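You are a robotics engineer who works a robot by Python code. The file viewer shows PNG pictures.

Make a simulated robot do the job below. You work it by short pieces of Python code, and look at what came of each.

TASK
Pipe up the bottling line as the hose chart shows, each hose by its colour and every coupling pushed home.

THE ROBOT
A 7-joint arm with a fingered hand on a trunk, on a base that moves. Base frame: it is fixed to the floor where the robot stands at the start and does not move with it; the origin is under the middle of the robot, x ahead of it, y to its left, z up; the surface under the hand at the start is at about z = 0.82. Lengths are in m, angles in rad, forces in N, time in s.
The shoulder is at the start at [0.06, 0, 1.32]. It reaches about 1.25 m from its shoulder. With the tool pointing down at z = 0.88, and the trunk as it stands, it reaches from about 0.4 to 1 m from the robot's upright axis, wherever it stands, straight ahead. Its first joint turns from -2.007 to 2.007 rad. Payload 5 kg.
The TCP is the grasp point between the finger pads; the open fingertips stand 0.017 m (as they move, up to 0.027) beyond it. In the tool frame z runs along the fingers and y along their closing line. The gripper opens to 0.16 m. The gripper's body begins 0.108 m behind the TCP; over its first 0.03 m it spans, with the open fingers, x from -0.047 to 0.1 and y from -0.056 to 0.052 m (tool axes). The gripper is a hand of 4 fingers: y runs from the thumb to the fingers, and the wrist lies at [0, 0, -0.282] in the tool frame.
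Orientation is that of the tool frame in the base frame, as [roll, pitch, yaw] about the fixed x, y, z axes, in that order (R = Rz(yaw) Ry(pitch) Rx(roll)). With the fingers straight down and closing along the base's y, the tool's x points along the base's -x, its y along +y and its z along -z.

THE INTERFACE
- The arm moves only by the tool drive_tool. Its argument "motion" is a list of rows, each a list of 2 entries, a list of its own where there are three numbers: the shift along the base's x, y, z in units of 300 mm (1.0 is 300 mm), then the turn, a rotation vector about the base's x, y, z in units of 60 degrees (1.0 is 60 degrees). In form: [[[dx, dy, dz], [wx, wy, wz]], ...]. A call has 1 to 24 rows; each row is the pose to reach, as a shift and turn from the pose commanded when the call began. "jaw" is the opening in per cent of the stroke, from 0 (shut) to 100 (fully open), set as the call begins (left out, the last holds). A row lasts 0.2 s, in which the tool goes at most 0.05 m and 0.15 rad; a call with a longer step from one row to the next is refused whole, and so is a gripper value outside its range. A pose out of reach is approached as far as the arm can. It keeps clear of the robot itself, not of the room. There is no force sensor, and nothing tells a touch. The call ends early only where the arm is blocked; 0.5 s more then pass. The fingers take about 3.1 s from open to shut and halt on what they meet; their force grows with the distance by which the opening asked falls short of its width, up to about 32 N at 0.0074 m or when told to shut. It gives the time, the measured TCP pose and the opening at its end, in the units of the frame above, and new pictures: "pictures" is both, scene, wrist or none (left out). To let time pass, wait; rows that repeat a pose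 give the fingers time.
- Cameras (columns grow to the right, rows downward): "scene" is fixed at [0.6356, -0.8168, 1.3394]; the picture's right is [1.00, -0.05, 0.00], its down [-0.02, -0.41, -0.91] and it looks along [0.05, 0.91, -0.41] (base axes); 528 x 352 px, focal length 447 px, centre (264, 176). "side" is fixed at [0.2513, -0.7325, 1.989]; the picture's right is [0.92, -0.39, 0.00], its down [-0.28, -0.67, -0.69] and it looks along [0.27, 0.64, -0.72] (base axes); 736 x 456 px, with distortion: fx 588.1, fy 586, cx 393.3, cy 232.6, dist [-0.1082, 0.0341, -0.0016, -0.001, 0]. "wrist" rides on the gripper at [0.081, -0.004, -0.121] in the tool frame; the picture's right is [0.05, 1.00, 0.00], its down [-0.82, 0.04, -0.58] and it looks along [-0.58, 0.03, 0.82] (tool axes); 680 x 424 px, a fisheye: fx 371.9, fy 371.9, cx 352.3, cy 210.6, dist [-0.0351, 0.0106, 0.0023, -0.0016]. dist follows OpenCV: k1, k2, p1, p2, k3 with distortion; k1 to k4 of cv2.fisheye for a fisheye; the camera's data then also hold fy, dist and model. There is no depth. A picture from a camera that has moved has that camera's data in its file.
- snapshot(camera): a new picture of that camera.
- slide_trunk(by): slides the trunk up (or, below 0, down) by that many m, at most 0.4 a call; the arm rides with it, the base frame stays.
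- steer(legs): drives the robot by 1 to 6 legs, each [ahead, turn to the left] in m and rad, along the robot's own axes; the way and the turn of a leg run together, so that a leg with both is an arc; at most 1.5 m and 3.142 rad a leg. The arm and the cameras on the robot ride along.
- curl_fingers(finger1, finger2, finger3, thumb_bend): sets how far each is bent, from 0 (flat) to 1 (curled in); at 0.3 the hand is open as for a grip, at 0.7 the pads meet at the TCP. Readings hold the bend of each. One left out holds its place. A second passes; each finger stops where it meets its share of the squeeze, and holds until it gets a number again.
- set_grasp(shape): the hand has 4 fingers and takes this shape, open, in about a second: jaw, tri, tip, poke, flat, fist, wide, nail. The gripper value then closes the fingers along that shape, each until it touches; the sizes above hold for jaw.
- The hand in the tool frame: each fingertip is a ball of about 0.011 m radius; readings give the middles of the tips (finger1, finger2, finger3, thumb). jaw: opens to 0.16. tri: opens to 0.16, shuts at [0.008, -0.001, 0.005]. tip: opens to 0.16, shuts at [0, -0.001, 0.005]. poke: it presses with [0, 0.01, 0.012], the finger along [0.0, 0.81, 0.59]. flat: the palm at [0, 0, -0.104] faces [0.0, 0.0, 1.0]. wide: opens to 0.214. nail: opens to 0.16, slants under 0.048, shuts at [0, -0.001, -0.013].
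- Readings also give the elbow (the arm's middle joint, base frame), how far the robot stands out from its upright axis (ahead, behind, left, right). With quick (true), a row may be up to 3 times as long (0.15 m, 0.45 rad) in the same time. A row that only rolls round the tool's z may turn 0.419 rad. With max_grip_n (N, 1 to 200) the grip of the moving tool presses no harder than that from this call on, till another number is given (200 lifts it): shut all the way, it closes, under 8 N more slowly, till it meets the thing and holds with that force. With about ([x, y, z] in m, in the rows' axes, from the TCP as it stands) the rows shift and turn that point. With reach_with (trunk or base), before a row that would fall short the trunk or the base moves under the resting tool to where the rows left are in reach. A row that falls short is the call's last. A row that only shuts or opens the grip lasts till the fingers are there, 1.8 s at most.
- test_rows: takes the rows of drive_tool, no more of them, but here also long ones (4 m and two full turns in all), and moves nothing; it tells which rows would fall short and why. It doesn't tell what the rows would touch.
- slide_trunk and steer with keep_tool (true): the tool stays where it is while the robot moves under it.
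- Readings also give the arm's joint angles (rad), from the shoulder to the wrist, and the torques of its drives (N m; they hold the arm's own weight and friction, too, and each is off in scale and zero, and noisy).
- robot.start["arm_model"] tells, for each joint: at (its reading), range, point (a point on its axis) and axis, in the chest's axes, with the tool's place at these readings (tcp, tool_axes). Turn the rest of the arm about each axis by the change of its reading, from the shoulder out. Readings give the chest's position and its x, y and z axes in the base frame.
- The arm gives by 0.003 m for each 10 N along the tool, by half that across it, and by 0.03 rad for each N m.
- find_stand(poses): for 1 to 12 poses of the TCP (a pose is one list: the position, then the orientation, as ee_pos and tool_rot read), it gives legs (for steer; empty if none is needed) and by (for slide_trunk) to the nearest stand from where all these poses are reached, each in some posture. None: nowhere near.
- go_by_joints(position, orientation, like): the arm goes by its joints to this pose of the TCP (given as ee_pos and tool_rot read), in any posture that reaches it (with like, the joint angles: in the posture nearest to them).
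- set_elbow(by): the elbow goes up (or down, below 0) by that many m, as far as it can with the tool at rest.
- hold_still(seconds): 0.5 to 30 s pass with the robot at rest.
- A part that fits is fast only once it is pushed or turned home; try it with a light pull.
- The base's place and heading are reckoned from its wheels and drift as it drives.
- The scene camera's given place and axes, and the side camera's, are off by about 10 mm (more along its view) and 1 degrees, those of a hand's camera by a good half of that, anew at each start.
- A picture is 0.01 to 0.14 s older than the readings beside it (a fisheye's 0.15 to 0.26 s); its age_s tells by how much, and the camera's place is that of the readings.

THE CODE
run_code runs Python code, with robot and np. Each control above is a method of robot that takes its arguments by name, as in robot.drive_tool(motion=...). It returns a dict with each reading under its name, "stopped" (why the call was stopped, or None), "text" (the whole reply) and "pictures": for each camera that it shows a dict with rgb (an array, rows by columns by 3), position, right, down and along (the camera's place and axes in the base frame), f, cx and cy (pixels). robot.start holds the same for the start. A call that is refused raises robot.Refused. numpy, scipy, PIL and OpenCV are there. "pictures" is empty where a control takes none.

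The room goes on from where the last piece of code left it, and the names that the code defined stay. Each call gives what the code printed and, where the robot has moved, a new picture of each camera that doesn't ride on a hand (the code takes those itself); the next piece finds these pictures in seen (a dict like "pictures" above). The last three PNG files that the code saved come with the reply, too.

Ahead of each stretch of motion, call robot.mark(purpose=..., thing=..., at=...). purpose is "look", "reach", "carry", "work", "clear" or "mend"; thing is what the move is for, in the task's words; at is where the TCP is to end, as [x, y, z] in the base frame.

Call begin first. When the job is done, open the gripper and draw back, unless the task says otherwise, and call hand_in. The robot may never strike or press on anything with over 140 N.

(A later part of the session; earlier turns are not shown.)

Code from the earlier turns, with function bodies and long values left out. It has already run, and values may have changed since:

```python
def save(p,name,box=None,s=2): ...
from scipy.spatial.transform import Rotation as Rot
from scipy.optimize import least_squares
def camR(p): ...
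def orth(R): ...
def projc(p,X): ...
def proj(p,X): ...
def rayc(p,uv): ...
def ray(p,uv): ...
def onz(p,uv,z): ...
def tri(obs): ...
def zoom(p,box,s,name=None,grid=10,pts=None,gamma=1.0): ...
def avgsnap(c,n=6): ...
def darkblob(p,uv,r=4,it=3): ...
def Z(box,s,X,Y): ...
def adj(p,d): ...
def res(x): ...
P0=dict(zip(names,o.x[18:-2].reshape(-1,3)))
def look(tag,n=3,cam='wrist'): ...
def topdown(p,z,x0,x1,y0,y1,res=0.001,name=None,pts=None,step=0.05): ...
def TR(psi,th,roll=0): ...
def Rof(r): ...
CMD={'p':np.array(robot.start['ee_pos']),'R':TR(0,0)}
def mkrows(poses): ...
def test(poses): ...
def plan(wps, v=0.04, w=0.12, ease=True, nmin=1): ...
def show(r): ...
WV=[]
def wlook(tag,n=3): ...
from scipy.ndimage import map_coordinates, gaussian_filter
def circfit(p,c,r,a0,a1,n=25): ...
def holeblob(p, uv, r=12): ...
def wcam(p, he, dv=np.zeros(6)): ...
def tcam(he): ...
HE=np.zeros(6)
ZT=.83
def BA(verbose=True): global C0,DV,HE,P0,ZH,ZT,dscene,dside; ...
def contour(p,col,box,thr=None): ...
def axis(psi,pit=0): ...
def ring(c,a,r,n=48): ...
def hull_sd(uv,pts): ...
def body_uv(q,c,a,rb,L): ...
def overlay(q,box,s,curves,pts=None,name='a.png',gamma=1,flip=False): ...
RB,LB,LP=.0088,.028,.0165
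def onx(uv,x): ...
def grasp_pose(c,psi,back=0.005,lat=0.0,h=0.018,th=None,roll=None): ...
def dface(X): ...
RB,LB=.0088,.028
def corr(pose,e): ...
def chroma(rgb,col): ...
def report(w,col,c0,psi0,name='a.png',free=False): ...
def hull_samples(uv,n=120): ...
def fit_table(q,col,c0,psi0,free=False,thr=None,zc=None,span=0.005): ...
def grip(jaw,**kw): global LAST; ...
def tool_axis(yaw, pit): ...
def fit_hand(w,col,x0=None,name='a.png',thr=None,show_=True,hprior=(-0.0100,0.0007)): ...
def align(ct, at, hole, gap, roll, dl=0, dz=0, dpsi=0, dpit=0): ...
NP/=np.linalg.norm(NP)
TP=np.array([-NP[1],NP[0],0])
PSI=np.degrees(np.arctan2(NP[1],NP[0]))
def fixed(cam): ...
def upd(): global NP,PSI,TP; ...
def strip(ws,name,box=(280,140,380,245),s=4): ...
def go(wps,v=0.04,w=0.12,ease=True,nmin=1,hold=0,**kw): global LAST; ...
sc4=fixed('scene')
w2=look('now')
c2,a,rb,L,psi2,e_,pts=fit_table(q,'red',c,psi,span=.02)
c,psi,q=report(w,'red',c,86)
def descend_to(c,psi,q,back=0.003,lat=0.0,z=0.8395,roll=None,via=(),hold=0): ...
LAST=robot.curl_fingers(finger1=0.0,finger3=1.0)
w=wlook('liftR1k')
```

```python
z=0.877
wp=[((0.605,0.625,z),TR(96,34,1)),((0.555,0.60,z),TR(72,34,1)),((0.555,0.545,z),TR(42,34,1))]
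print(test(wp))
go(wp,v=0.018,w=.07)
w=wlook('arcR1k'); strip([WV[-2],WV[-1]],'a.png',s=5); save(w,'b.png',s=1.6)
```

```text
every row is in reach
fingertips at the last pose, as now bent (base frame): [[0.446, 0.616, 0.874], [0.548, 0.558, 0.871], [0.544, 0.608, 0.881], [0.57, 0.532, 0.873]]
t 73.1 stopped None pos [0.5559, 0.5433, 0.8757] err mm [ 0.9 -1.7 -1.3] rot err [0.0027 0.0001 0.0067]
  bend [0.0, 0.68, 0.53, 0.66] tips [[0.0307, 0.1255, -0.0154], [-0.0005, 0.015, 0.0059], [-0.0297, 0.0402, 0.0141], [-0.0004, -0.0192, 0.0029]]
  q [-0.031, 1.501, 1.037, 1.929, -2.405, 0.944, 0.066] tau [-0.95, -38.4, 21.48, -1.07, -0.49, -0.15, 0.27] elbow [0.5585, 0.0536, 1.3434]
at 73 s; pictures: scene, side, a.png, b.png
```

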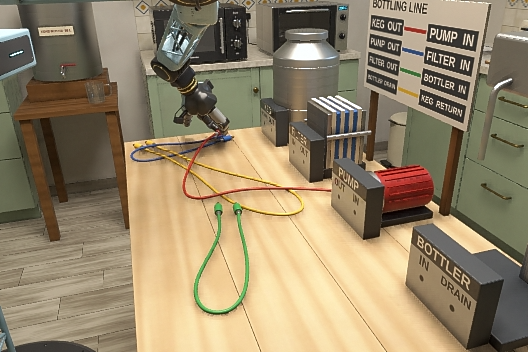

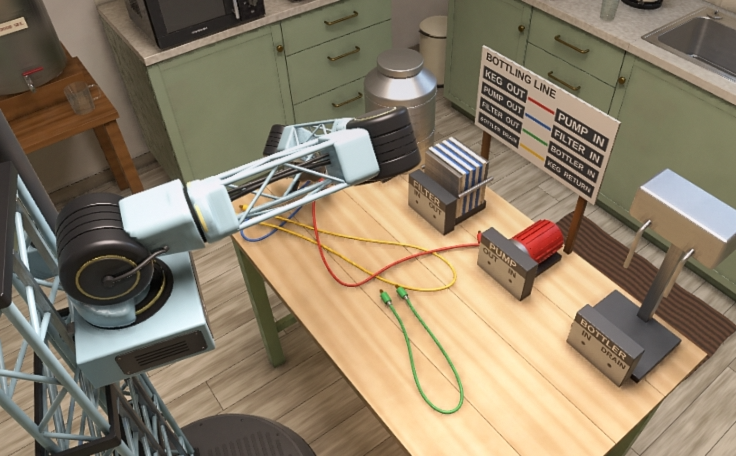

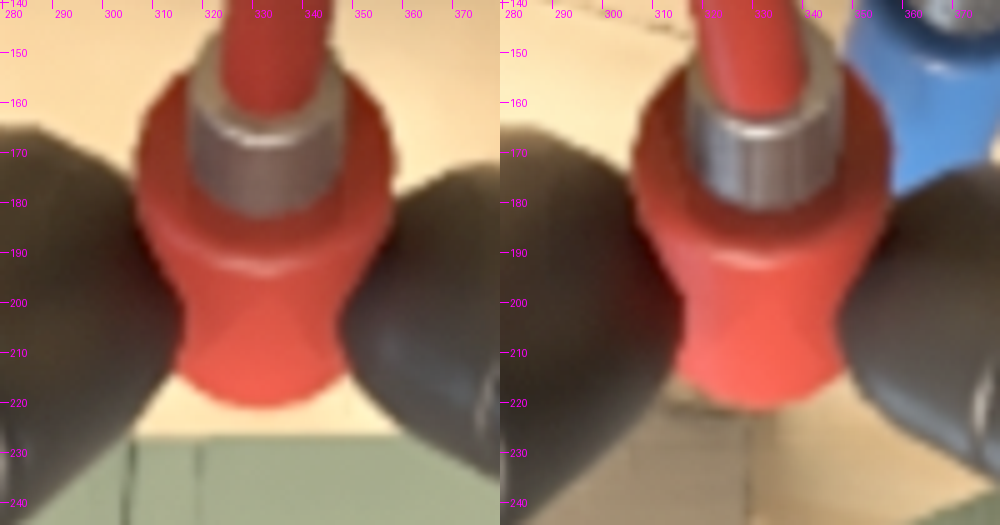

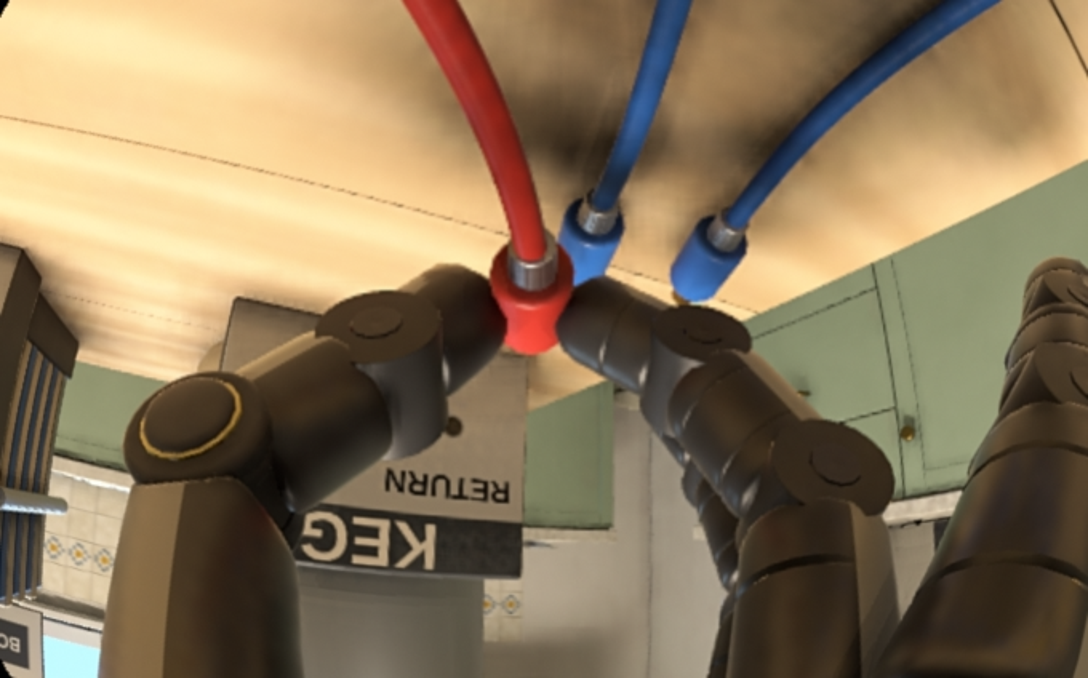

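```python
LAST=robot.curl_fingers(finger3=1.0); show(LAST); print(LAST['text'][-300:])
w=wlook('tuck2'); save(w,'b.png',s=1.6)
```

```text
t 74.2 stopped None pos [0.5562, 0.5434, 0.8753] err mm [ 1.2 -1.6 -1.7] rot err [ 0.0027 -0.0012  0.0002]
  bend [0.0, 0.68, 0.77, 0.66] tips [[0.0307, 0.1255, -0.0154], [-0.0005, 0.015, 0.0059], [-0.0302, -0.0073, -0.0005], [-0.0004, -0.0192, 0.0029]]
  q [-0.033, 1.503, 1.038, 1.927, -2.405, 0.951, 0.073] tau [-0.83, -38.0, 21.35, -0.17, -0.74, 0.08, 0.23] elbow [0.5596, 0.0567, 1.3454]
7, -0.74, 0.08, 0.23]
elbow: [0.5596, 0.0567, 1.3454]
trunk travel left (down, up): [-0.69, 0.3]
robot x, y, heading: [0.0014, -0.0002, 0.003]
stands out: [0.636, 0.31, 0.633, 0.35]
chest position: [0.0009, 0.0003, 1.3317]
chest axes: [[1.0, 0.0, -0.0001], [0.0, 1.0, -0.0002], [0.0001, 0.0002, 1.0]]
at 74 s; pictures: scene, side, b.png
```

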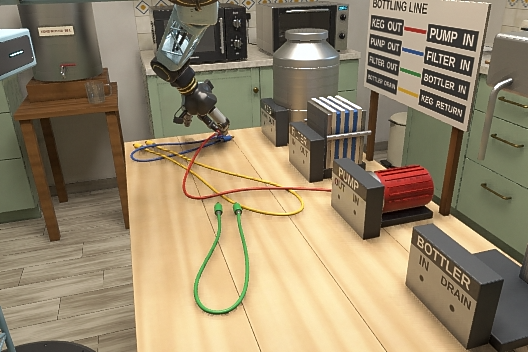

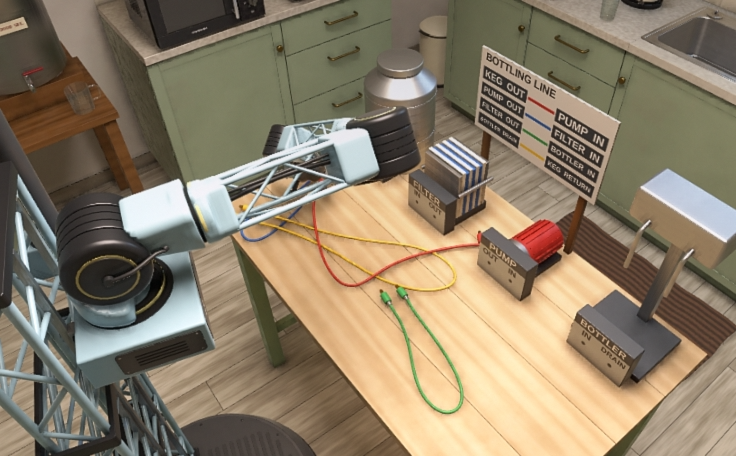

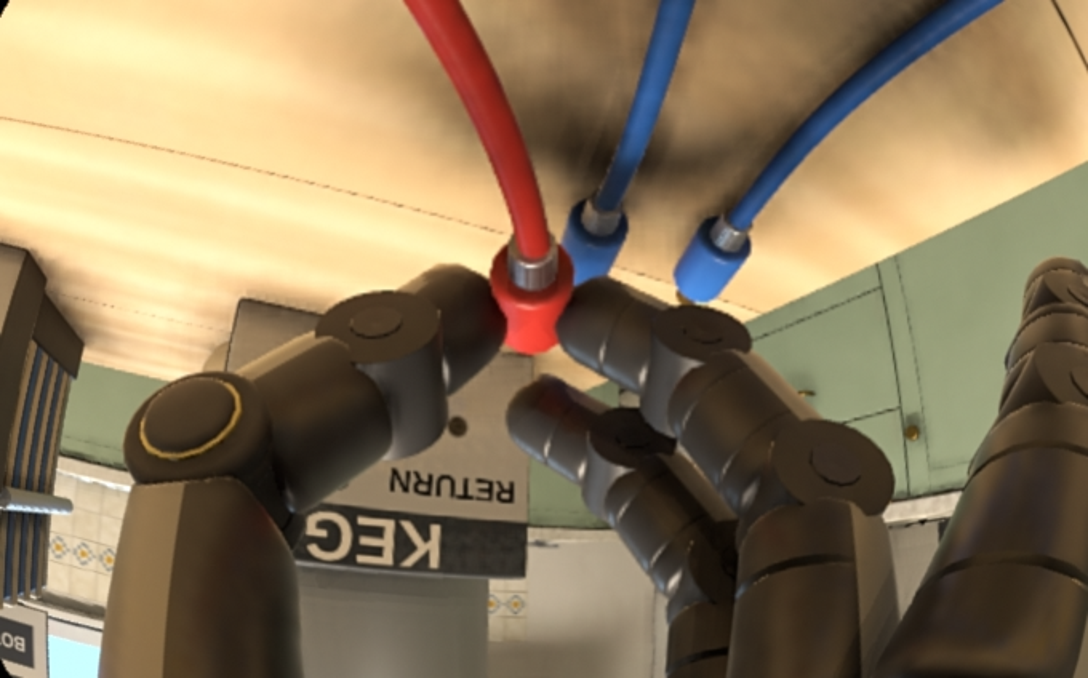

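```python
for i in range(2):
    if LAST['bend'][2]<0.93:
        LAST=robot.curl_fingers(finger3=1.0); print(LAST['bend'],LAST['fingertips'])
Rl=TR(0,34)
def tool_axis(yaw,pit): return Rl.T@axis(yaw,pit)
def align(ct,at,hole,gap,roll,dl=0,dz=0,dpsi=0,dpit=0):
    Rn=TR(PSI,34,roll); n=axis(PSI+dpsi,dpit); a=Rn@at; v=np.cross(a,n)
    R=Rot.from_rotvec(v/max(np.linalg.norm(v),1e-9)*np.arcsin(np.linalg.norm(v))).as_matrix()@Rn
    tip=ct+at*(LB/2+LP); return hole-NP*gap+TP*dl+np.array([0,0,dz])-R@tip,R
ct=Rl.T@np.array([0.0045,-0.002,-0.0098]); at=tool_axis(-1,1)
pre=align(ct,at,P0['keg_out'],0.035,1,dz=0.0015); print(pre[0])
go([((0.60,0.522,0.877),TR(22,34,1)),pre],v=0.018,w=.07,hold=2)
w=wlook('preKegOut3'); zoom(w,(230,110,430,290),6,'a.png',gamma=.8)
```

```text
[0.0, 0.68, 0.86, 0.66] [[0.0307, 0.1255, -0.0154], [-0.0005, 0.015, 0.0059], [-0.03, -0.0218, -0.0183], [-0.0004, -0.0192, 0.0029]]
[0.0, 0.68, 0.91, 0.66] [[0.0307, 0.1255, -0.0154], [-0.0005, 0.015, 0.0059], [-0.0298, -0.0255, -0.0316], [-0.0004, -0.0192, 0.0029]]
[0.6513 0.5324 0.8759]
t 78.4 stopped None pos [0.652, 0.5329, 0.8749] err mm [ 0.7  0.5 -1. ] rot err [-0.0012 -0.0033  0.001 ]
  bend [0.0, 0.68, 0.92, 0.66] tips [[0.0307, 0.1255, -0.0154], [-0.0005, 0.015, 0.0059], [-0.0293, -0.0266, -0.0336], [-0.0004, -0.0192, 0.0029]]
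  q [-0.079, 1.576, 1.096, 1.7, -2.286, 1.143, 0.243] tau [-0.91, -40.97, 21.51, -1.84, -0.71, 0.05, 0.28] elbow [0.5558, 0.078, 1.3241]
at 78 s; pictures: scene, side, a.png
```

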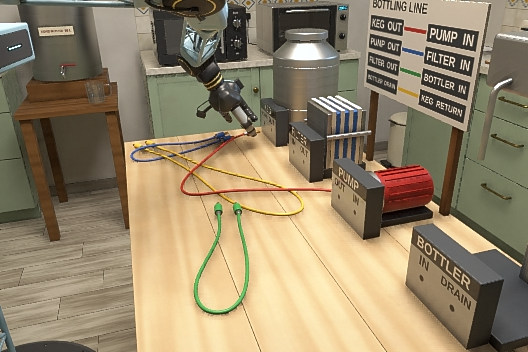

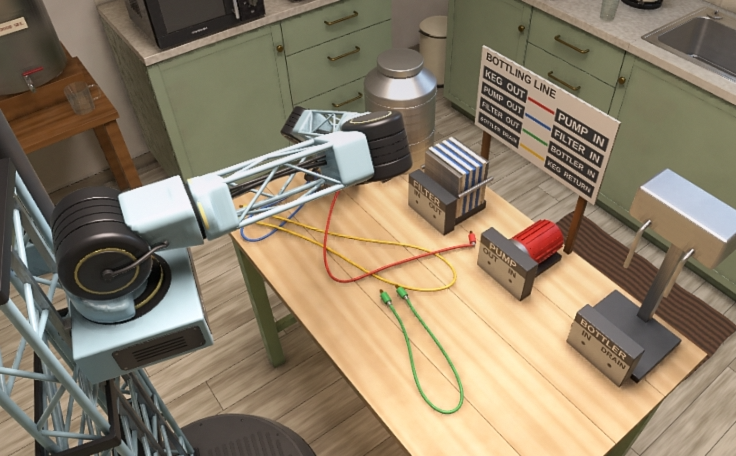

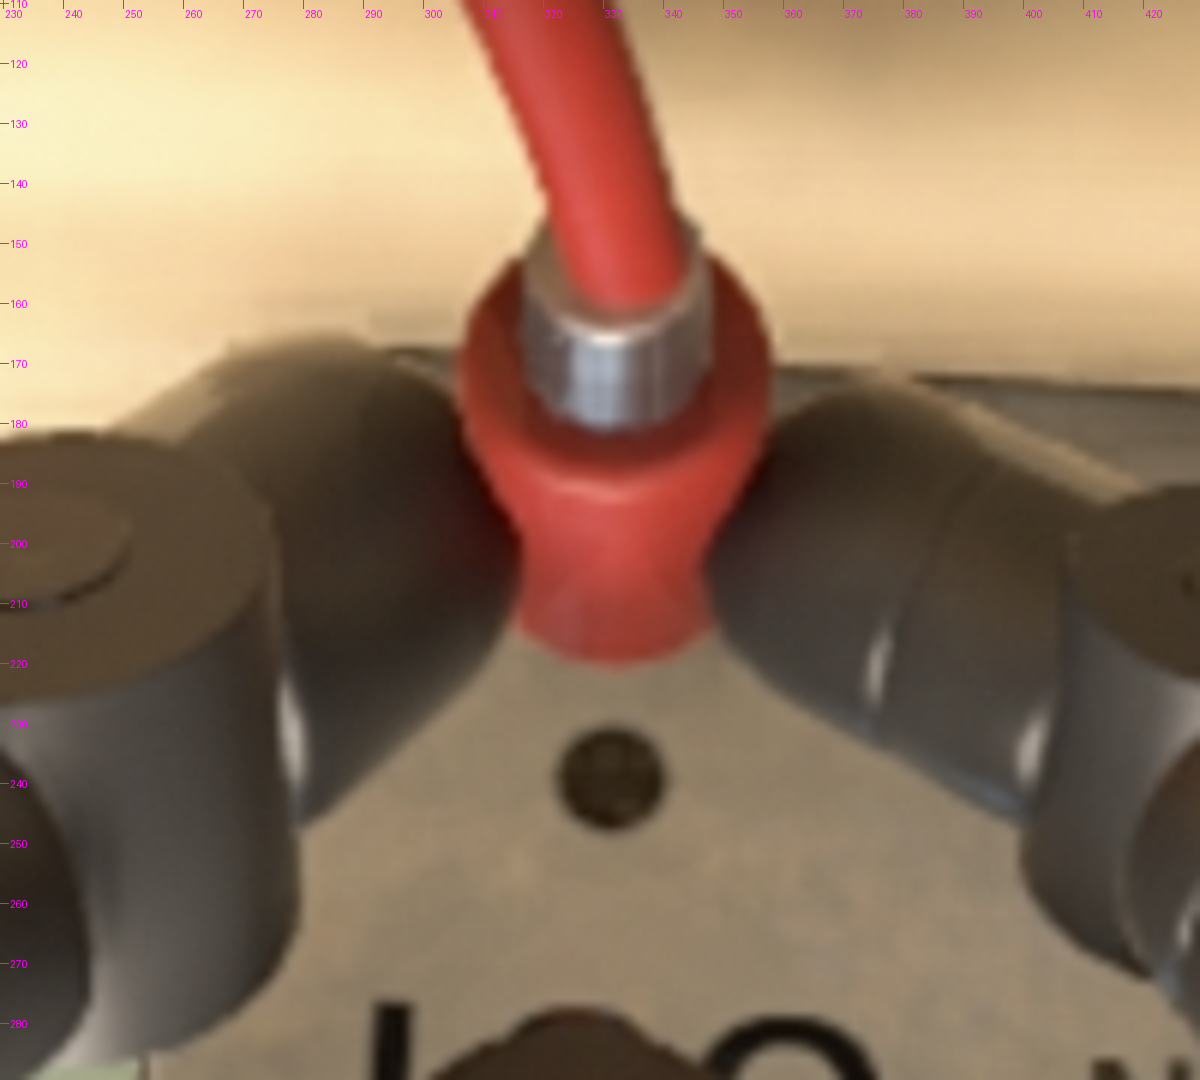

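```python
def edge(g,p0,d,rng=6,sign=0):
    t=np.arange(-rng,rng,.1); d=np.array(d,float); d/=np.linalg.norm(d); n=np.array([-d[1],d[0]])
    v=np.mean([map_coordinates(g,[p0[1]+t*d[1]+k*n[1],p0[0]+t*d[0]+k*n[0]],order=3,mode='nearest') for k in(-1.5,0,1.5)],0)
    gr=np.gradient(gaussian_filter(v,5)); gr=gr*sign if sign else np.abs(gr); return np.array(p0)+t[np.argmax(gr[5:-5])+5]*d
def feats(w,col,guess):
    uc,vr,vrim,vf=guess; f=w['rgb'].astype(float); ch,_=chroma(w['rgb'],col); lum=f.max(2)
    L=edge(ch,(uc-26,vr),(1,0),5,1); R_=edge(ch,(uc+26,vr),(1,0),5,-1); uc=(L[0]+R_[0])/2
    rim=np.mean([edge(lum,(uc+s,vrim-1),(0,1),5,1)[1] for s in(-7,7)])+1.2
    fr=edge(ch,(uc,vf),(0,1),5,-1)[1]
    a=edge(ch,(uc-11,fr-3.3),(-.55,.83),4,-1); b=edge(ch,(uc+11,fr-3.3),(.55,.83),4,-1)
    r2=19.5; uf=least_squares(lambda x:[np.hypot(*(p_-x))-r2 for p_ in(a,b,np.array([uc,fr]))],[uc,fr-r2]).x[0]
    return np.array([uc,R_[0]-L[0],rim,uf,fr])
def byTag(t): return [x for x in WV if x['tag']==t][-1]
for t,g in(('gripR1c',(329,177,192,225)),('liftR1',(329,176,191,225)),('gripR1h',(328,175,190,222)),('gripR1k',(332,174,190,221)),('liftR1k',(332,174,190,221)),('arcR1k',(332,173,189,221)),('preKegOut3',(332,172,187.5,221))):
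    print(t,feats(byTag(t),'red',g))
tc=tcam(HE)
def featmodel(x,Le,rr=0.0078,rb=0.009,Rl_=None):
    R_=Rl if Rl_ is None else Rl_
    c=np.array(x[:3]); a=axis(x[3],x[4]); l=np.cross([0,0,1.],a); l/=np.linalg.norm(l); u=np.cross(a,l)
    rear=c-a*.014; fr=rear+a*Le
    uv=proj(tc,np.array([rear+a*.001-l*rb,rear+a*.001+l*rb,rear+u*rr,fr,fr+u*rb])@R_)
    return np.array([(uv[0,0]+uv[1,0])/2,uv[1,0]-uv[0,0],uv[2,1],uv[3,0],uv[4,1]])
for t,g,th,hz in(('gripR1c',(329,177,192,225),31,-.0098),('gripR1h',(328,175,190,222),31,-.0105),('gripR1k',(332,174,190,221),34,-.0098)):
    f=feats(byTag(t),'red',g)
    o=least_squares(lambda y:featmodel([y[0],y[1],hz,y[2],0],y[3],rb=y[4],Rl_=TR(0,th))-f,[0.005,0,0,.028,.009],x_scale=[.001,.001,1,.001,.001]); print(t,o.x)
```

```text
gripR1c [328.9     50.8    193.55   328.4545 225.5   ]
liftR1 [328.45  48.9  192.8  328.45 225.6 ]
gripR1h [327.3     51.8    191.4    328.2659 221.6   ]
gripR1k [331.85    51.7    192.1    332.2041 220.6   ]
liftR1k [332.5     50.2    191.5    331.7945 221.    ]
arcR1k [331.85    50.9    190.6    330.7714 222.3   ]
preKegOut3 [332.1  51.4 189.4 332.1 219.9]
gripR1c [ 0.0057 -0.0023 -1.107   0.0273  0.0091]
gripR1h [ 0.0056 -0.0027  0.1151  0.0244  0.0093]
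gripR1k [ 0.0034 -0.001  -0.1265  0.0261  0.009 ]
at 78 s; pictures: none, as the robot has not moved
```

```python
LE=0.0273
def inhand(w,col,guess,hz=-0.0102,name='a.png'):
    f=feats(w,col,guess); sg=np.array([.4,1.5,.5,.6,.5])
    o=least_squares(lambda x:np.r_[(featmodel(x,LE,rb=.0091)-f)/sg,(x[2]-hz)/.0006],[0.004,-0.002,hz,0,0],x_scale=[.001,.001,.001,1,1]); x=o.x
    ct=Rl.T@x[:3]; at=tool_axis(x[3],x[4]); print('feats',f,'| fwd,left,up',np.round(x[:3]*1000,1),'yaw %.1f pitch %.1f'%(x[3],x[4]))
    return ct,at
def servo(w,port,ct,at,uv=None):
    q=wcam(w,HE); uv0=proj(q,P0[port])[0] if uv is None else uv
    huv=holeblob(w,uv0,13); d=ray(q,huv); Hh=q['position']+d*((P0[port]-q['position'])@NP)/(d@NP)
    tip=q['tcp']+q['Rtool']@(ct+at*(LB/2+LP)); a=q['Rtool']@at; e=tip-Hh
    print('hole px',huv,'vs map mm',np.round([(Hh-P0[port])@TP*1000,(Hh-P0[port])[2]*1000],1),'| tip: gap %.1f left %.1f up %.1f'%(-e@NP*1000,e@TP*1000,e[2]*1000),'| yaw %.1f pitch %.1f'%(np.degrees(np.arctan2(a@TP,a@NP)),np.degrees(np.arcsin(a[2]))))
    return e,a,q
ct,at=inhand(w,'red',(332,172,189,220))
e,a,q=servo(w,'keg_out',ct,at)
print('f3 dip',onx((325,300),-.017))
```

```text
feats [332.1  51.4 189.4 332.1 219.9] | fwd,left,up [  2.7  -1.  -10.3] yaw -0.4 pitch 0.4
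hole px [331.4217 239.3882] vs map mm [0.5 1.2] | tip: gap 36.2 left -0.0 up -1.4 | yaw 0.7 pitch -0.4
f3 dip [-0.017  -0.0007 -0.0287]
at 78 s; pictures: none, as the robot has not moved
```

```python
for i in range(2):
    if LAST['bend'][2]<0.985:
        LAST=robot.curl_fingers(finger3=1.0); print(LAST['bend'],LAST['fingertips'][2])
robot.mark(purpose='work',thing='red hose coupling into KEG OUT',at=[0.703,0.546,0.876])
p0=CMD['p']+np.array([0,0,0.0011]); tau0=np.array(LAST['joint torques'])
go([(p0+NP*0.026,CMD['R']),(p0+NP*0.044,CMD['R'])],v=0.007,hold=2)
w=wlook('inKegOut1'); zoom(w,(230,110,430,290),6,'a.png',gamma=.8)
zoom(look('s',3,'scene'),(220,95,290,155),14,'b.png',gamma=.7)
```

```text
[0.0, 0.68, 0.97, 0.66] [-0.0297, -0.0257, -0.0464]
[0.0, 0.68, 1.0, 0.66] [-0.0301, -0.0247, -0.0519]
t 82.4 stopped None pos [0.6949, 0.5439, 0.8757] err mm [ 1.1  0.3 -1.3] rot err [-0.0012 -0.0033  0.001 ]
  bend [0.0, 0.74, 1.0, 0.38] tips [[0.0307, 0.1255, -0.0154], [0.0, 0.0029, 0.0001], [-0.0301, -0.0247, -0.0519], [0.0002, -0.015, 0.0018]]
  q [-0.094, 1.571, 1.098, 1.593, -2.239, 1.084, 0.164] tau [-1.2, -43.17, 21.96, -2.05, -0.78, 0.13, 0.31] elbow [0.5529, 0.0854, 1.3198]
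at 82 s; pictures: scene, side, a.png, b.png
```

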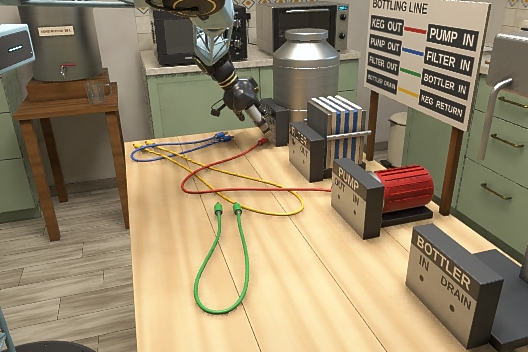

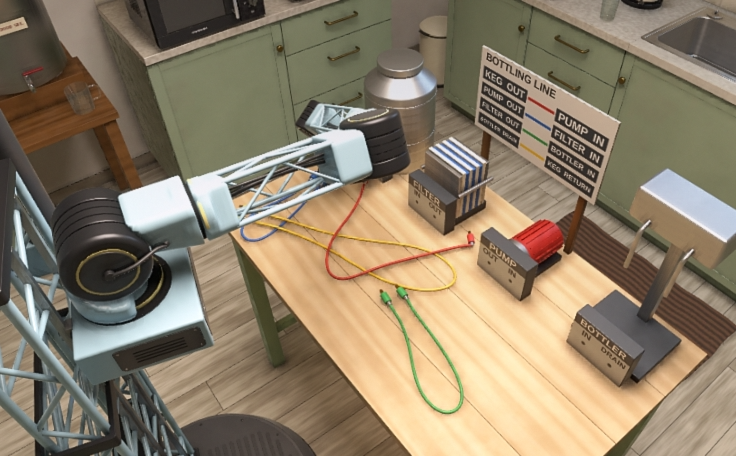

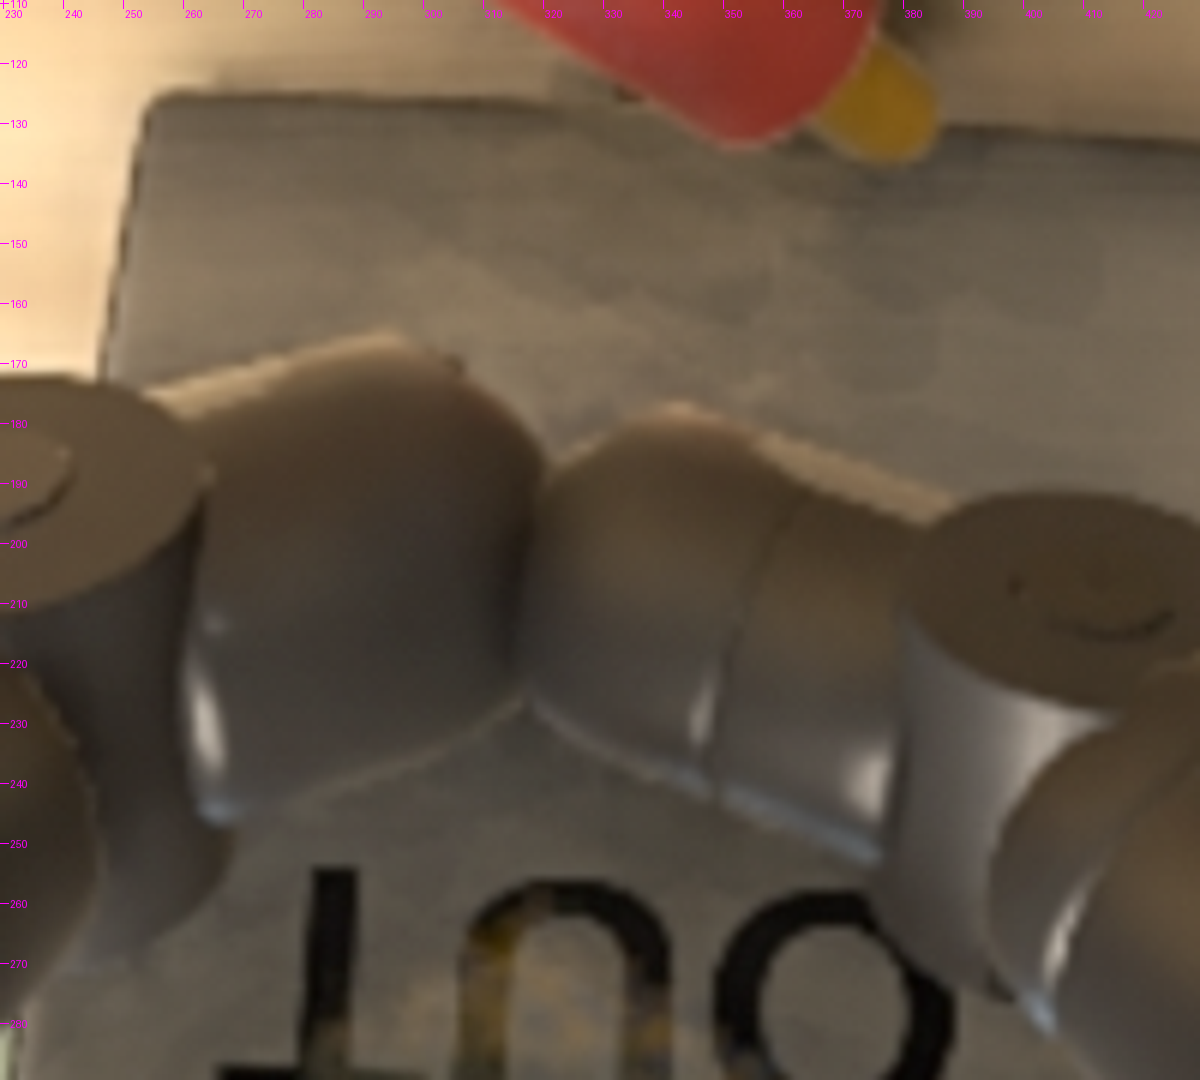

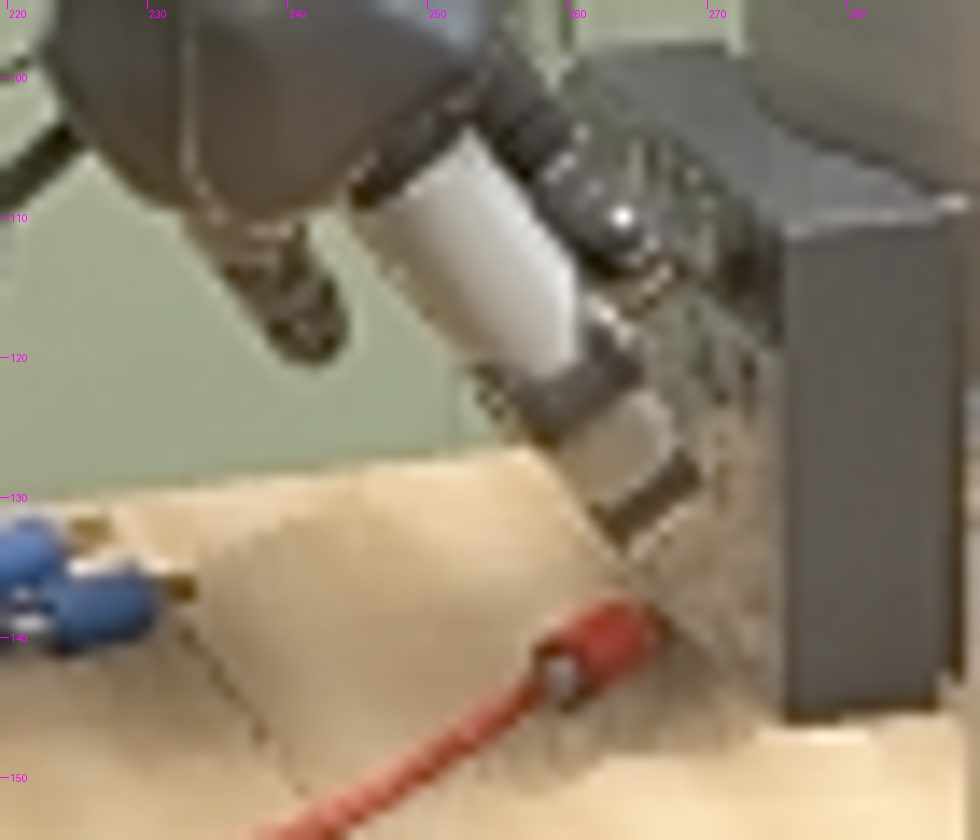

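```python
save(w,'c.png',s=1.6)
robot.mark(purpose='mend',thing='red hose coupling',at=[0.65,0.53,0.88])
go([(CMD['p']-NP*0.04+[0,0,0.004],CMD['R'])],v=0.015,hold=2)
w=wlook('backKeg'); save(w,'a.png',s=2); 
q=wcam(w,HE); uv=proj(q,P0['keg_out'])[0]; zoom(w,(int(uv[0])-25,int(uv[1])-25,int(uv[0])+25,int(uv[1])+25),16,'b.png',gamma=.5)
```

```text
t 83.9 stopped None pos [0.6547, 0.5326, 0.878] err mm [-0.4 -0.9 -3. ] rot err [-0.0012 -0.0033  0.001 ]
  bend [0.0, 0.74, 1.0, 0.38] tips [[0.0307, 0.1255, -0.0154], [0.0, 0.0029, 0.0001], [-0.0301, -0.0247, -0.0519], [0.0002, -0.015, 0.0018]]
  q [-0.079, 1.576, 1.1, 1.693, -2.285, 1.141, 0.236] tau [0.09, -41.97, 21.52, -0.68, -0.64, 0.26, 0.28] elbow [0.5533, 0.0783, 1.3252]
at 84 s; pictures: scene, side, c.png, a.png, b.png
```

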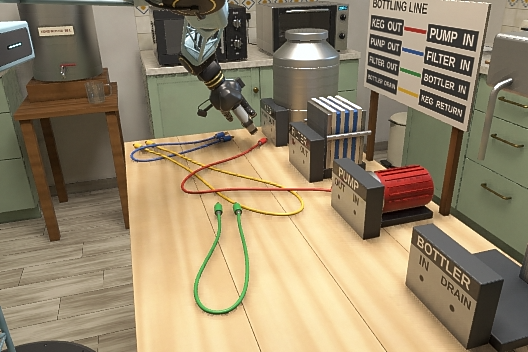

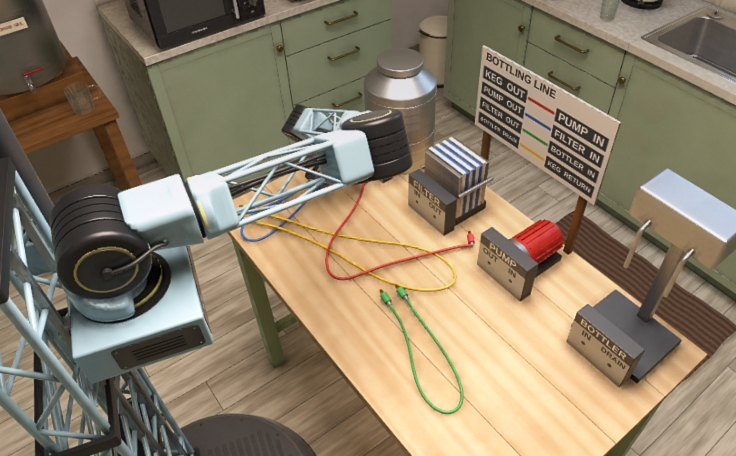

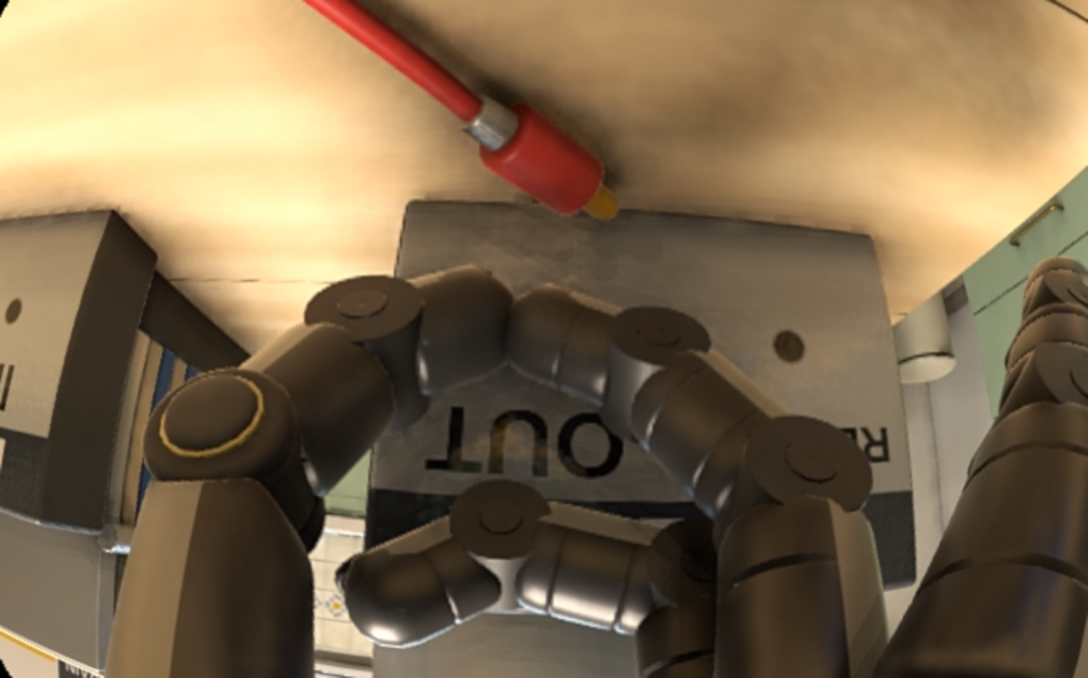

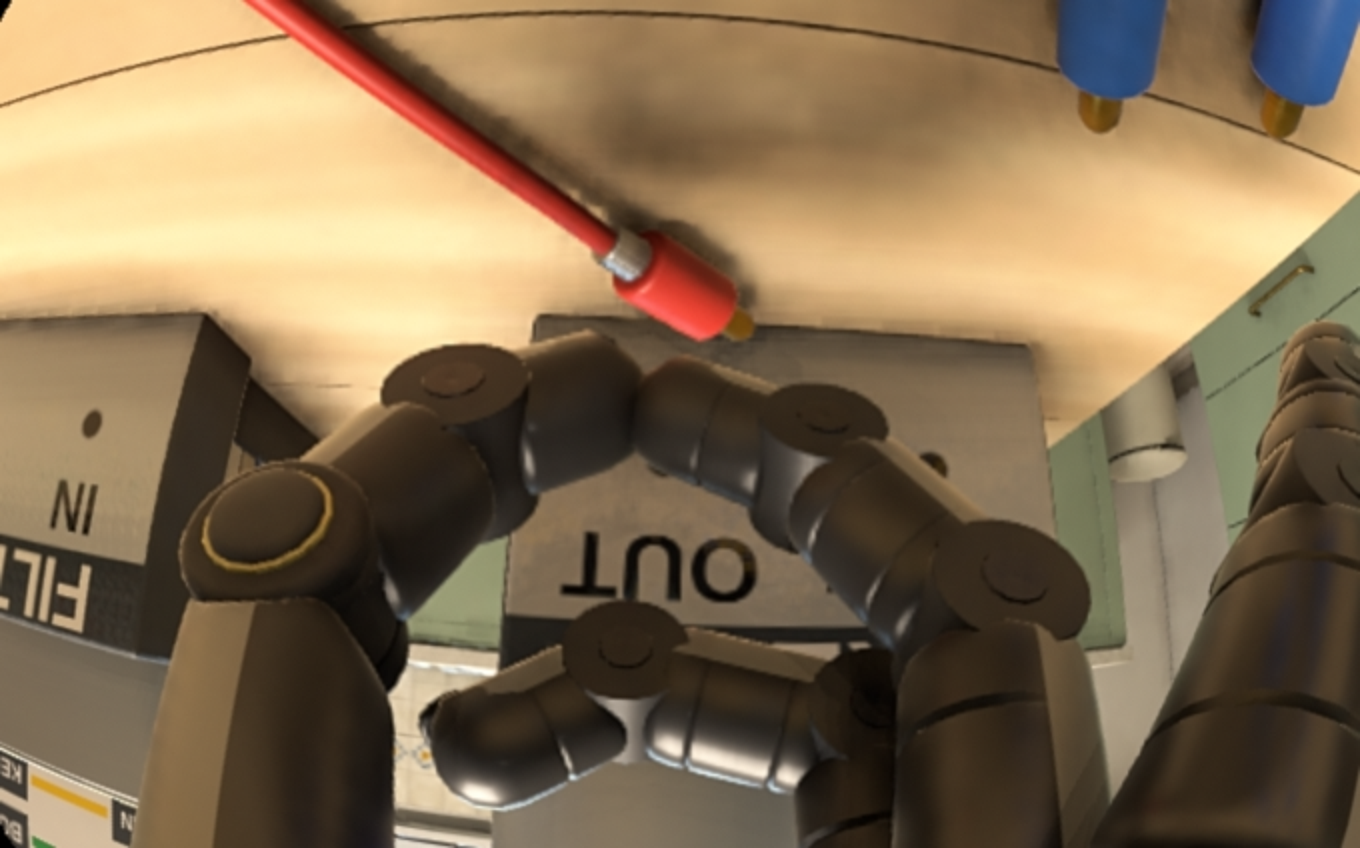

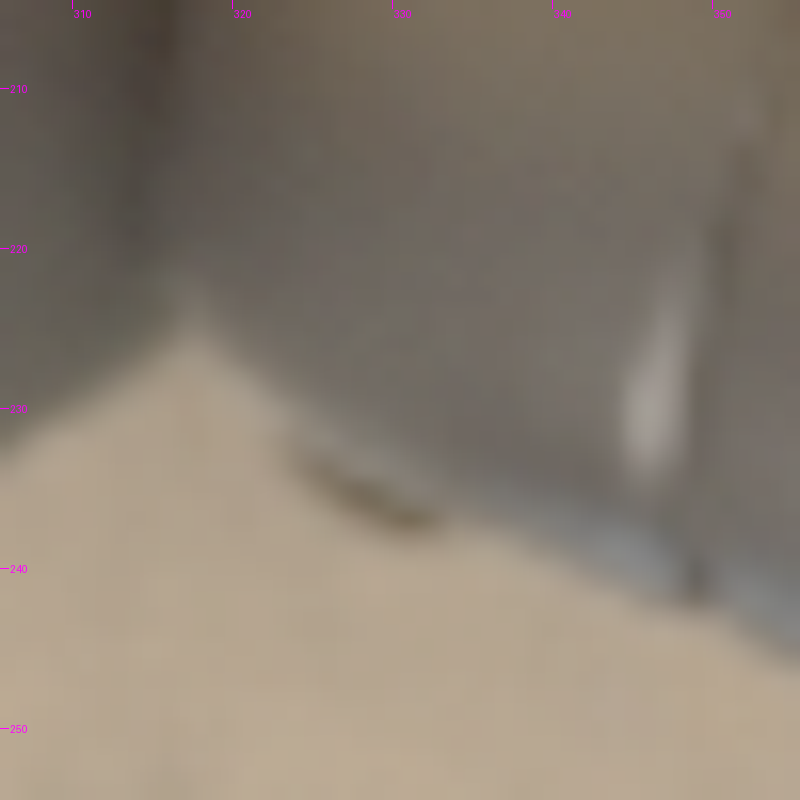

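```python
q=wcam(w,HE); c0=onz(q,(338,144),ZT+.009); c,a,rb,L,psi,e_,pts=fit_table(q,'red',c0,55,span=.005); print(c,psi,e_)
print('centre to face',(P0['keg_out']-c)@NP,'along',(c-P0['keg_out'])@TP,'tip to face',(P0['keg_out']-c-a*(LB/2+LP))@NP)
overlay(q,(260,80,420,200),7,[body_uv(q,c,a,rb,L),proj(q,np.array([c+a*(LB/2+LP),c+a*(LB/2+LP-.004)]))],pts,'a.png')
# capsule model of the hand in the pinch shape, for clearance checks against the panels
def hand_pts(op=0.03):
    h=op/2
    ch=[[(0,-h-.0135,.004,.0135),(0,-h-.0225,-.021,.0145),(0,-.058,-.056,.0165),(0,-.042,-.11,.016)],
        [(0,h+.011,.006,.0115),(0,h+.028,-.014,.0125),(0,.055,-.054,.0135),(0,.035,-.11,.0135)],
        [(.03,.124,-.014,.0115),(.03,.035,-.11,.0135)],[(-.03,.124,-.014,.0115),(-.03,.035,-.11,.0135)],
        [(.087,-.008,-.122,.016),(.087,.008,-.122,.016)],[(0,0,-.145,.052),(0,0,-.15,.052)]]
    P=[];N=[]
    for n,k in zip(['thumb','f2','f1','f3','cam','body'],ch):
        k=np.array(k)
        for i in range(len(k)-1):
            for t in np.linspace(0,1,12): P.append(k[i]*(1-t)+k[i+1]*t); N.append(n)
    return np.array(P),np.array(N)
PAN={'keg':('keg_out','keg_ret'),'fil':('fil_out','fil_in'),'pump':('pump_in','pump_out'),'bot':('bot_drain','bot_in')}
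def clear(pose,op=0.03):
    P,N=hand_pts(op); X=pose[0]+P[:,:3]@pose[1].T; out={}
    for k,(a_,b_) in PAN.items():
        m=(P0[a_]+P0[b_])/2; L=np.stack([(X-m)@NP-.0185,(X-m)@TP,X[:,2]-ZT-.06],1)
        d=np.linalg.norm(np.maximum(np.abs(L)-[.0185,.0795,.06],0),axis=1)-P[:,3]
        for n in set(N):
            if d[N==n].min()<.012: out[k+'/'+n]=round(d[N==n].min()*1000,1)
    return out
for ps in(52,46,40,34,28):
    print(ps,clear(grasp_pose(c,ps,back=.003,lat=.002,h=.019),.028))
ct=Rl.T@np.array([0.004,-0.001,-0.0102]); at=tool_axis(0,0)
for ro in(0,20,28,34): print('roll',ro,clear(align(ct,at,P0['keg_out'],-LP,ro),.012))
```

```text
[0.6874 0.5408 0.8294] 56.277008817035025 0.7452398378756988
centre to face 0.032760436599996 along 0.0007501545824086911 tip to face 0.009970959581873462
52 {'keg/thumb': 6.5}
46 {'keg/thumb': 9.0}
40 {'keg/thumb': 11.5}
34 {}
28 {}
roll 0 {'keg/f2': 3.0, 'keg/f3': -6.0, 'keg/thumb': 2.1}
roll 20 {'keg/f2': 3.0, 'keg/f3': -8.2, 'keg/thumb': 2.1}
roll 28 {'keg/f2': 3.0, 'keg/f3': 5.4, 'keg/thumb': 2.1}
roll 34 {'keg/f2': 3.0, 'keg/thumb': 2.1}
at 84 s; pictures: a.png
```

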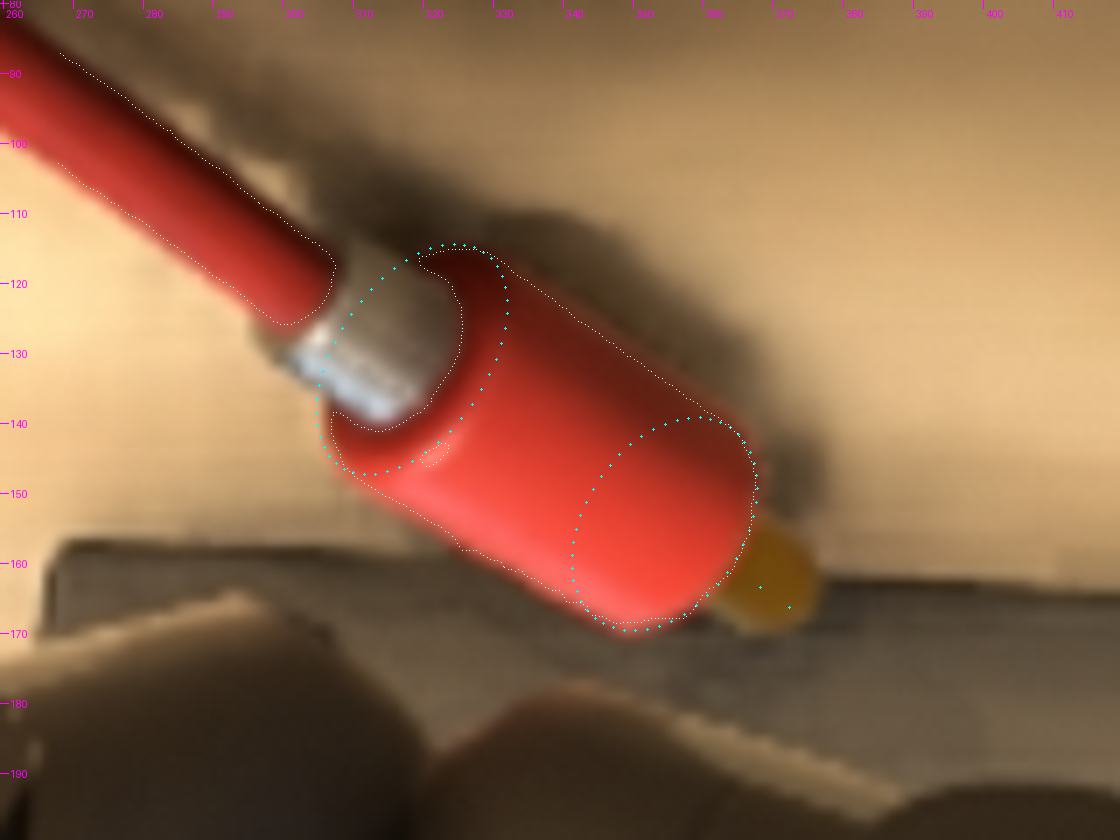

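```python
robot.mark(purpose='mend',thing='red hose coupling',at=[0.683,0.535,0.84])
p,R=grasp_pose(c,54,back=0.004,lat=0.003,h=0.046)
go([((0.66,0.53,0.876),TR(35,34,.5)),(p,R)],v=0.012,w=.08,hold=2,jaw=17.5)
w=wlook('aboveR1m'); c,psi,q=report(w,'red',c,56); print(q['tcp']-CMD['p'],LAST['grip_width'])
```

```text
t 86.7 stopped None pos [0.6832, 0.5361, 0.8648] err mm [ 2.3 -0.9 -1.6] rot err [ 0.0003 -0.004  -0.0034]
  bend [0.01, 0.63, 0.0, 0.62] tips [[0.0298, 0.1246, -0.0145], [0.0002, 0.0252, 0.0064], [-0.0289, 0.1252, -0.0162], [0.0001, -0.0269, 0.004]]
  q [0.007, 1.492, 0.953, 1.655, -2.227, 0.574, -0.379] tau [-0.74, -42.45, 20.68, -2.51, -0.28, -0.58, 0.31] elbow [0.5595, 0.0328, 1.366]
plug [0.6909 0.5421 0.8294] 57.3 0.0088 0.028 0.61 tool [ 0.0117 -0.0039  0.0351]
1 along -0.0048 lat 0.0294 h 0.0392
3 along -0.0093 lat -0.0225 h 0.0412
0 along -0.0348 lat 0.1308 h 0.0399
[ 0.001  -0.0007 -0.0014] 0.0288
at 87 s; pictures: scene, side, a.png
```

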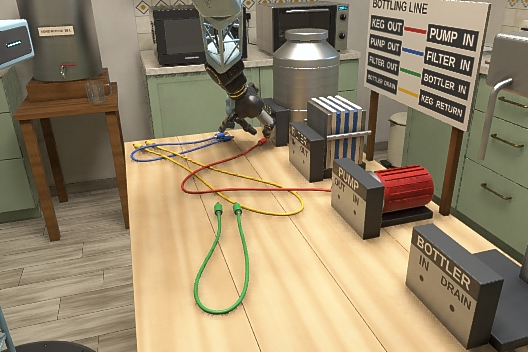

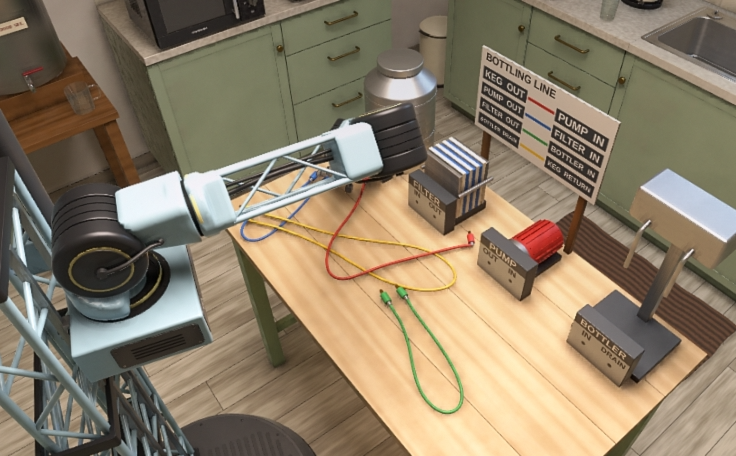

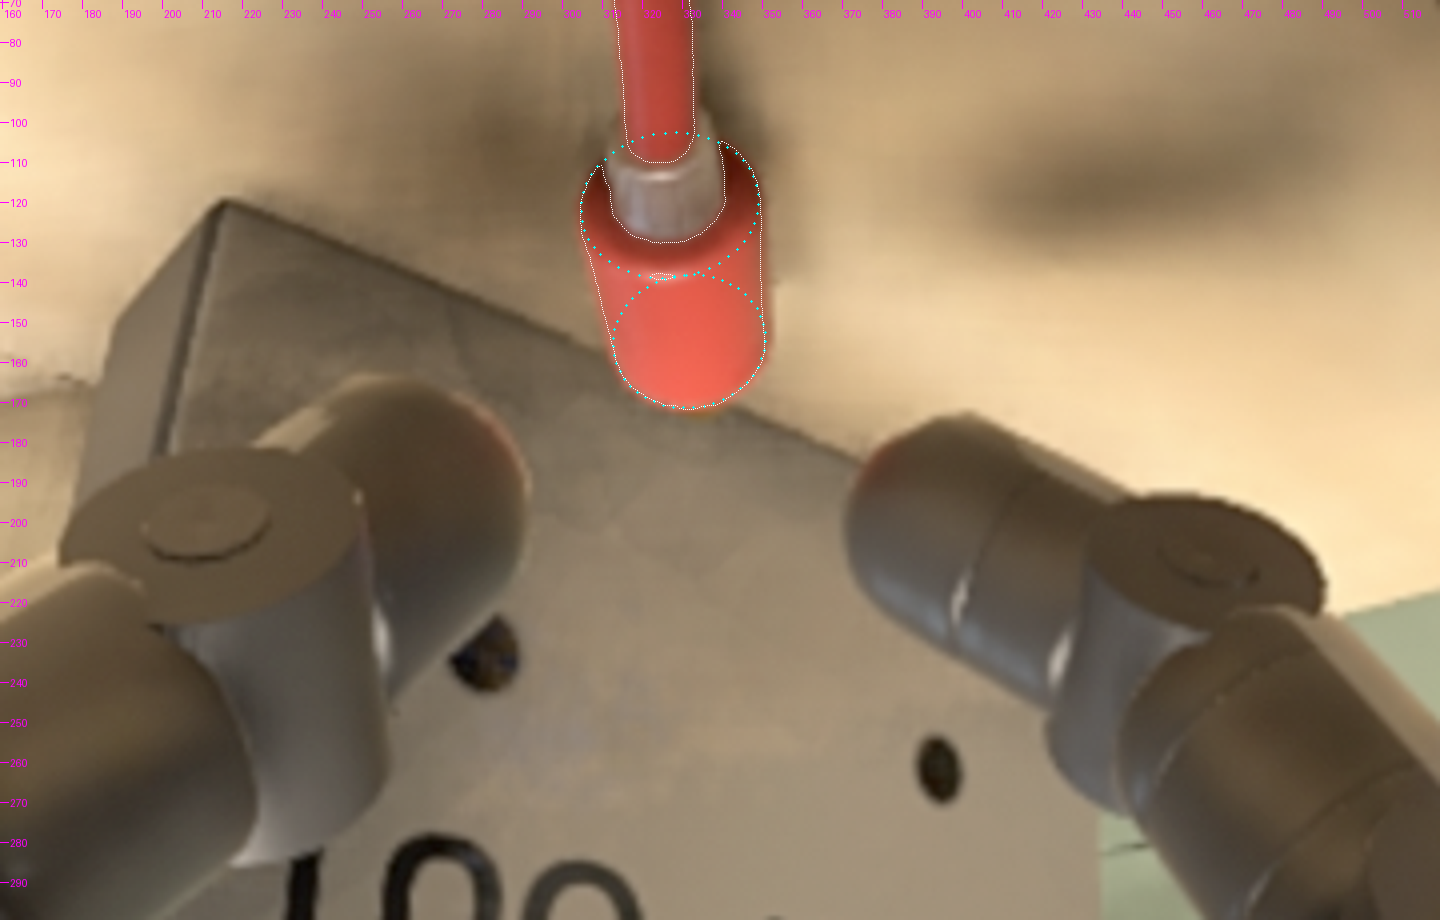

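```python
e=q['tcp']-CMD['p']; e[2]=0
p,R=grasp_pose(c,55,back=0.005,lat=0.003,th=30,roll=6.5); p=p-e; p[2]=0.8425; print(clear((p+e,R),.028))
P_,N_=hand_pts(); print('f1 tip',p+R@P_[N_=='f1'][0,:3])
go([(p+[0,0,0.012],R),(p,R)],v=0.01)
grip(0,max_grip_n=8)
p2=np.array([0.652,0.462,0.8445])
go([((0.672,0.51,0.8445),TR(54,30,6.5)),(p2,TR(50,30,6.5))],v=0.018,hold=1)
w=wlook('dragR1'); save(w,'a.png',s=1.6)
```

```text
{'keg/thumb': 3.8}
f1 tip [0.5634 0.5818 0.8537]
t 87.7 stopped None pos [0.6857, 0.5376, 0.8422] err mm [ 2.1 -0.4 -0.3] rot err [ 0.0004 -0.0028 -0.0022]
  bend [0.01, 0.63, 0.02, 0.63] tips [[0.0298, 0.1246, -0.0145], [-0.0002, 0.025, 0.0062], [-0.0299, 0.1232, -0.0137], [0.0001, -0.0269, 0.004]]
  q [-0.019, 1.497, 0.904, 1.548, -1.897, 0.438, -0.641] tau [-1.13, -40.46, 17.83, -1.54, 0.2, -0.84, 0.15] elbow [0.5572, 0.0458, 1.362]
t 89.2 stopped None pos [0.6858, 0.5374, 0.8418] err mm [ 2.2 -0.6 -0.7] rot err [ 0.0009 -0.0054 -0.0012]
  bend [0.07, 0.68, 0.07, 0.67] tips [[0.0298, 0.1183, -0.009], [0.0002, 0.0136, 0.0062], [-0.0303, 0.1174, -0.0084], [-0.0005, -0.019, 0.0037]]
  q [-0.019, 1.499, 0.904, 1.55, -1.904, 0.438, -0.635] tau [-0.3, -40.39, 18.12, -2.09, 0.01, -0.68, 0.25] elbow [0.5576, 0.047, 1.365]
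  width 0.01
t 91.1 stopped None pos [0.6537, 0.4621, 0.8437] err mm [ 1.7  0.1 -0.8] rot err [0.0011 0.001  0.0021]
  bend [0.18, 0.68, 0.13, 0.67] tips [[0.0287, 0.1068, -0.0023], [0.0002, 0.0136, 0.0062], [-0.0301, 0.1094, -0.0014], [-0.0005, -0.019, 0.0037]]
  q [0.148, 1.529, 0.949, 1.756, -2.19, 0.548, -0.386] tau [-1.45, -40.76, 20.39, -1.82, -0.17, -0.83, 0.34] elbow [0.5619, -0.0397, 1.356]
at 91 s; pictures: scene, side, a.png
```

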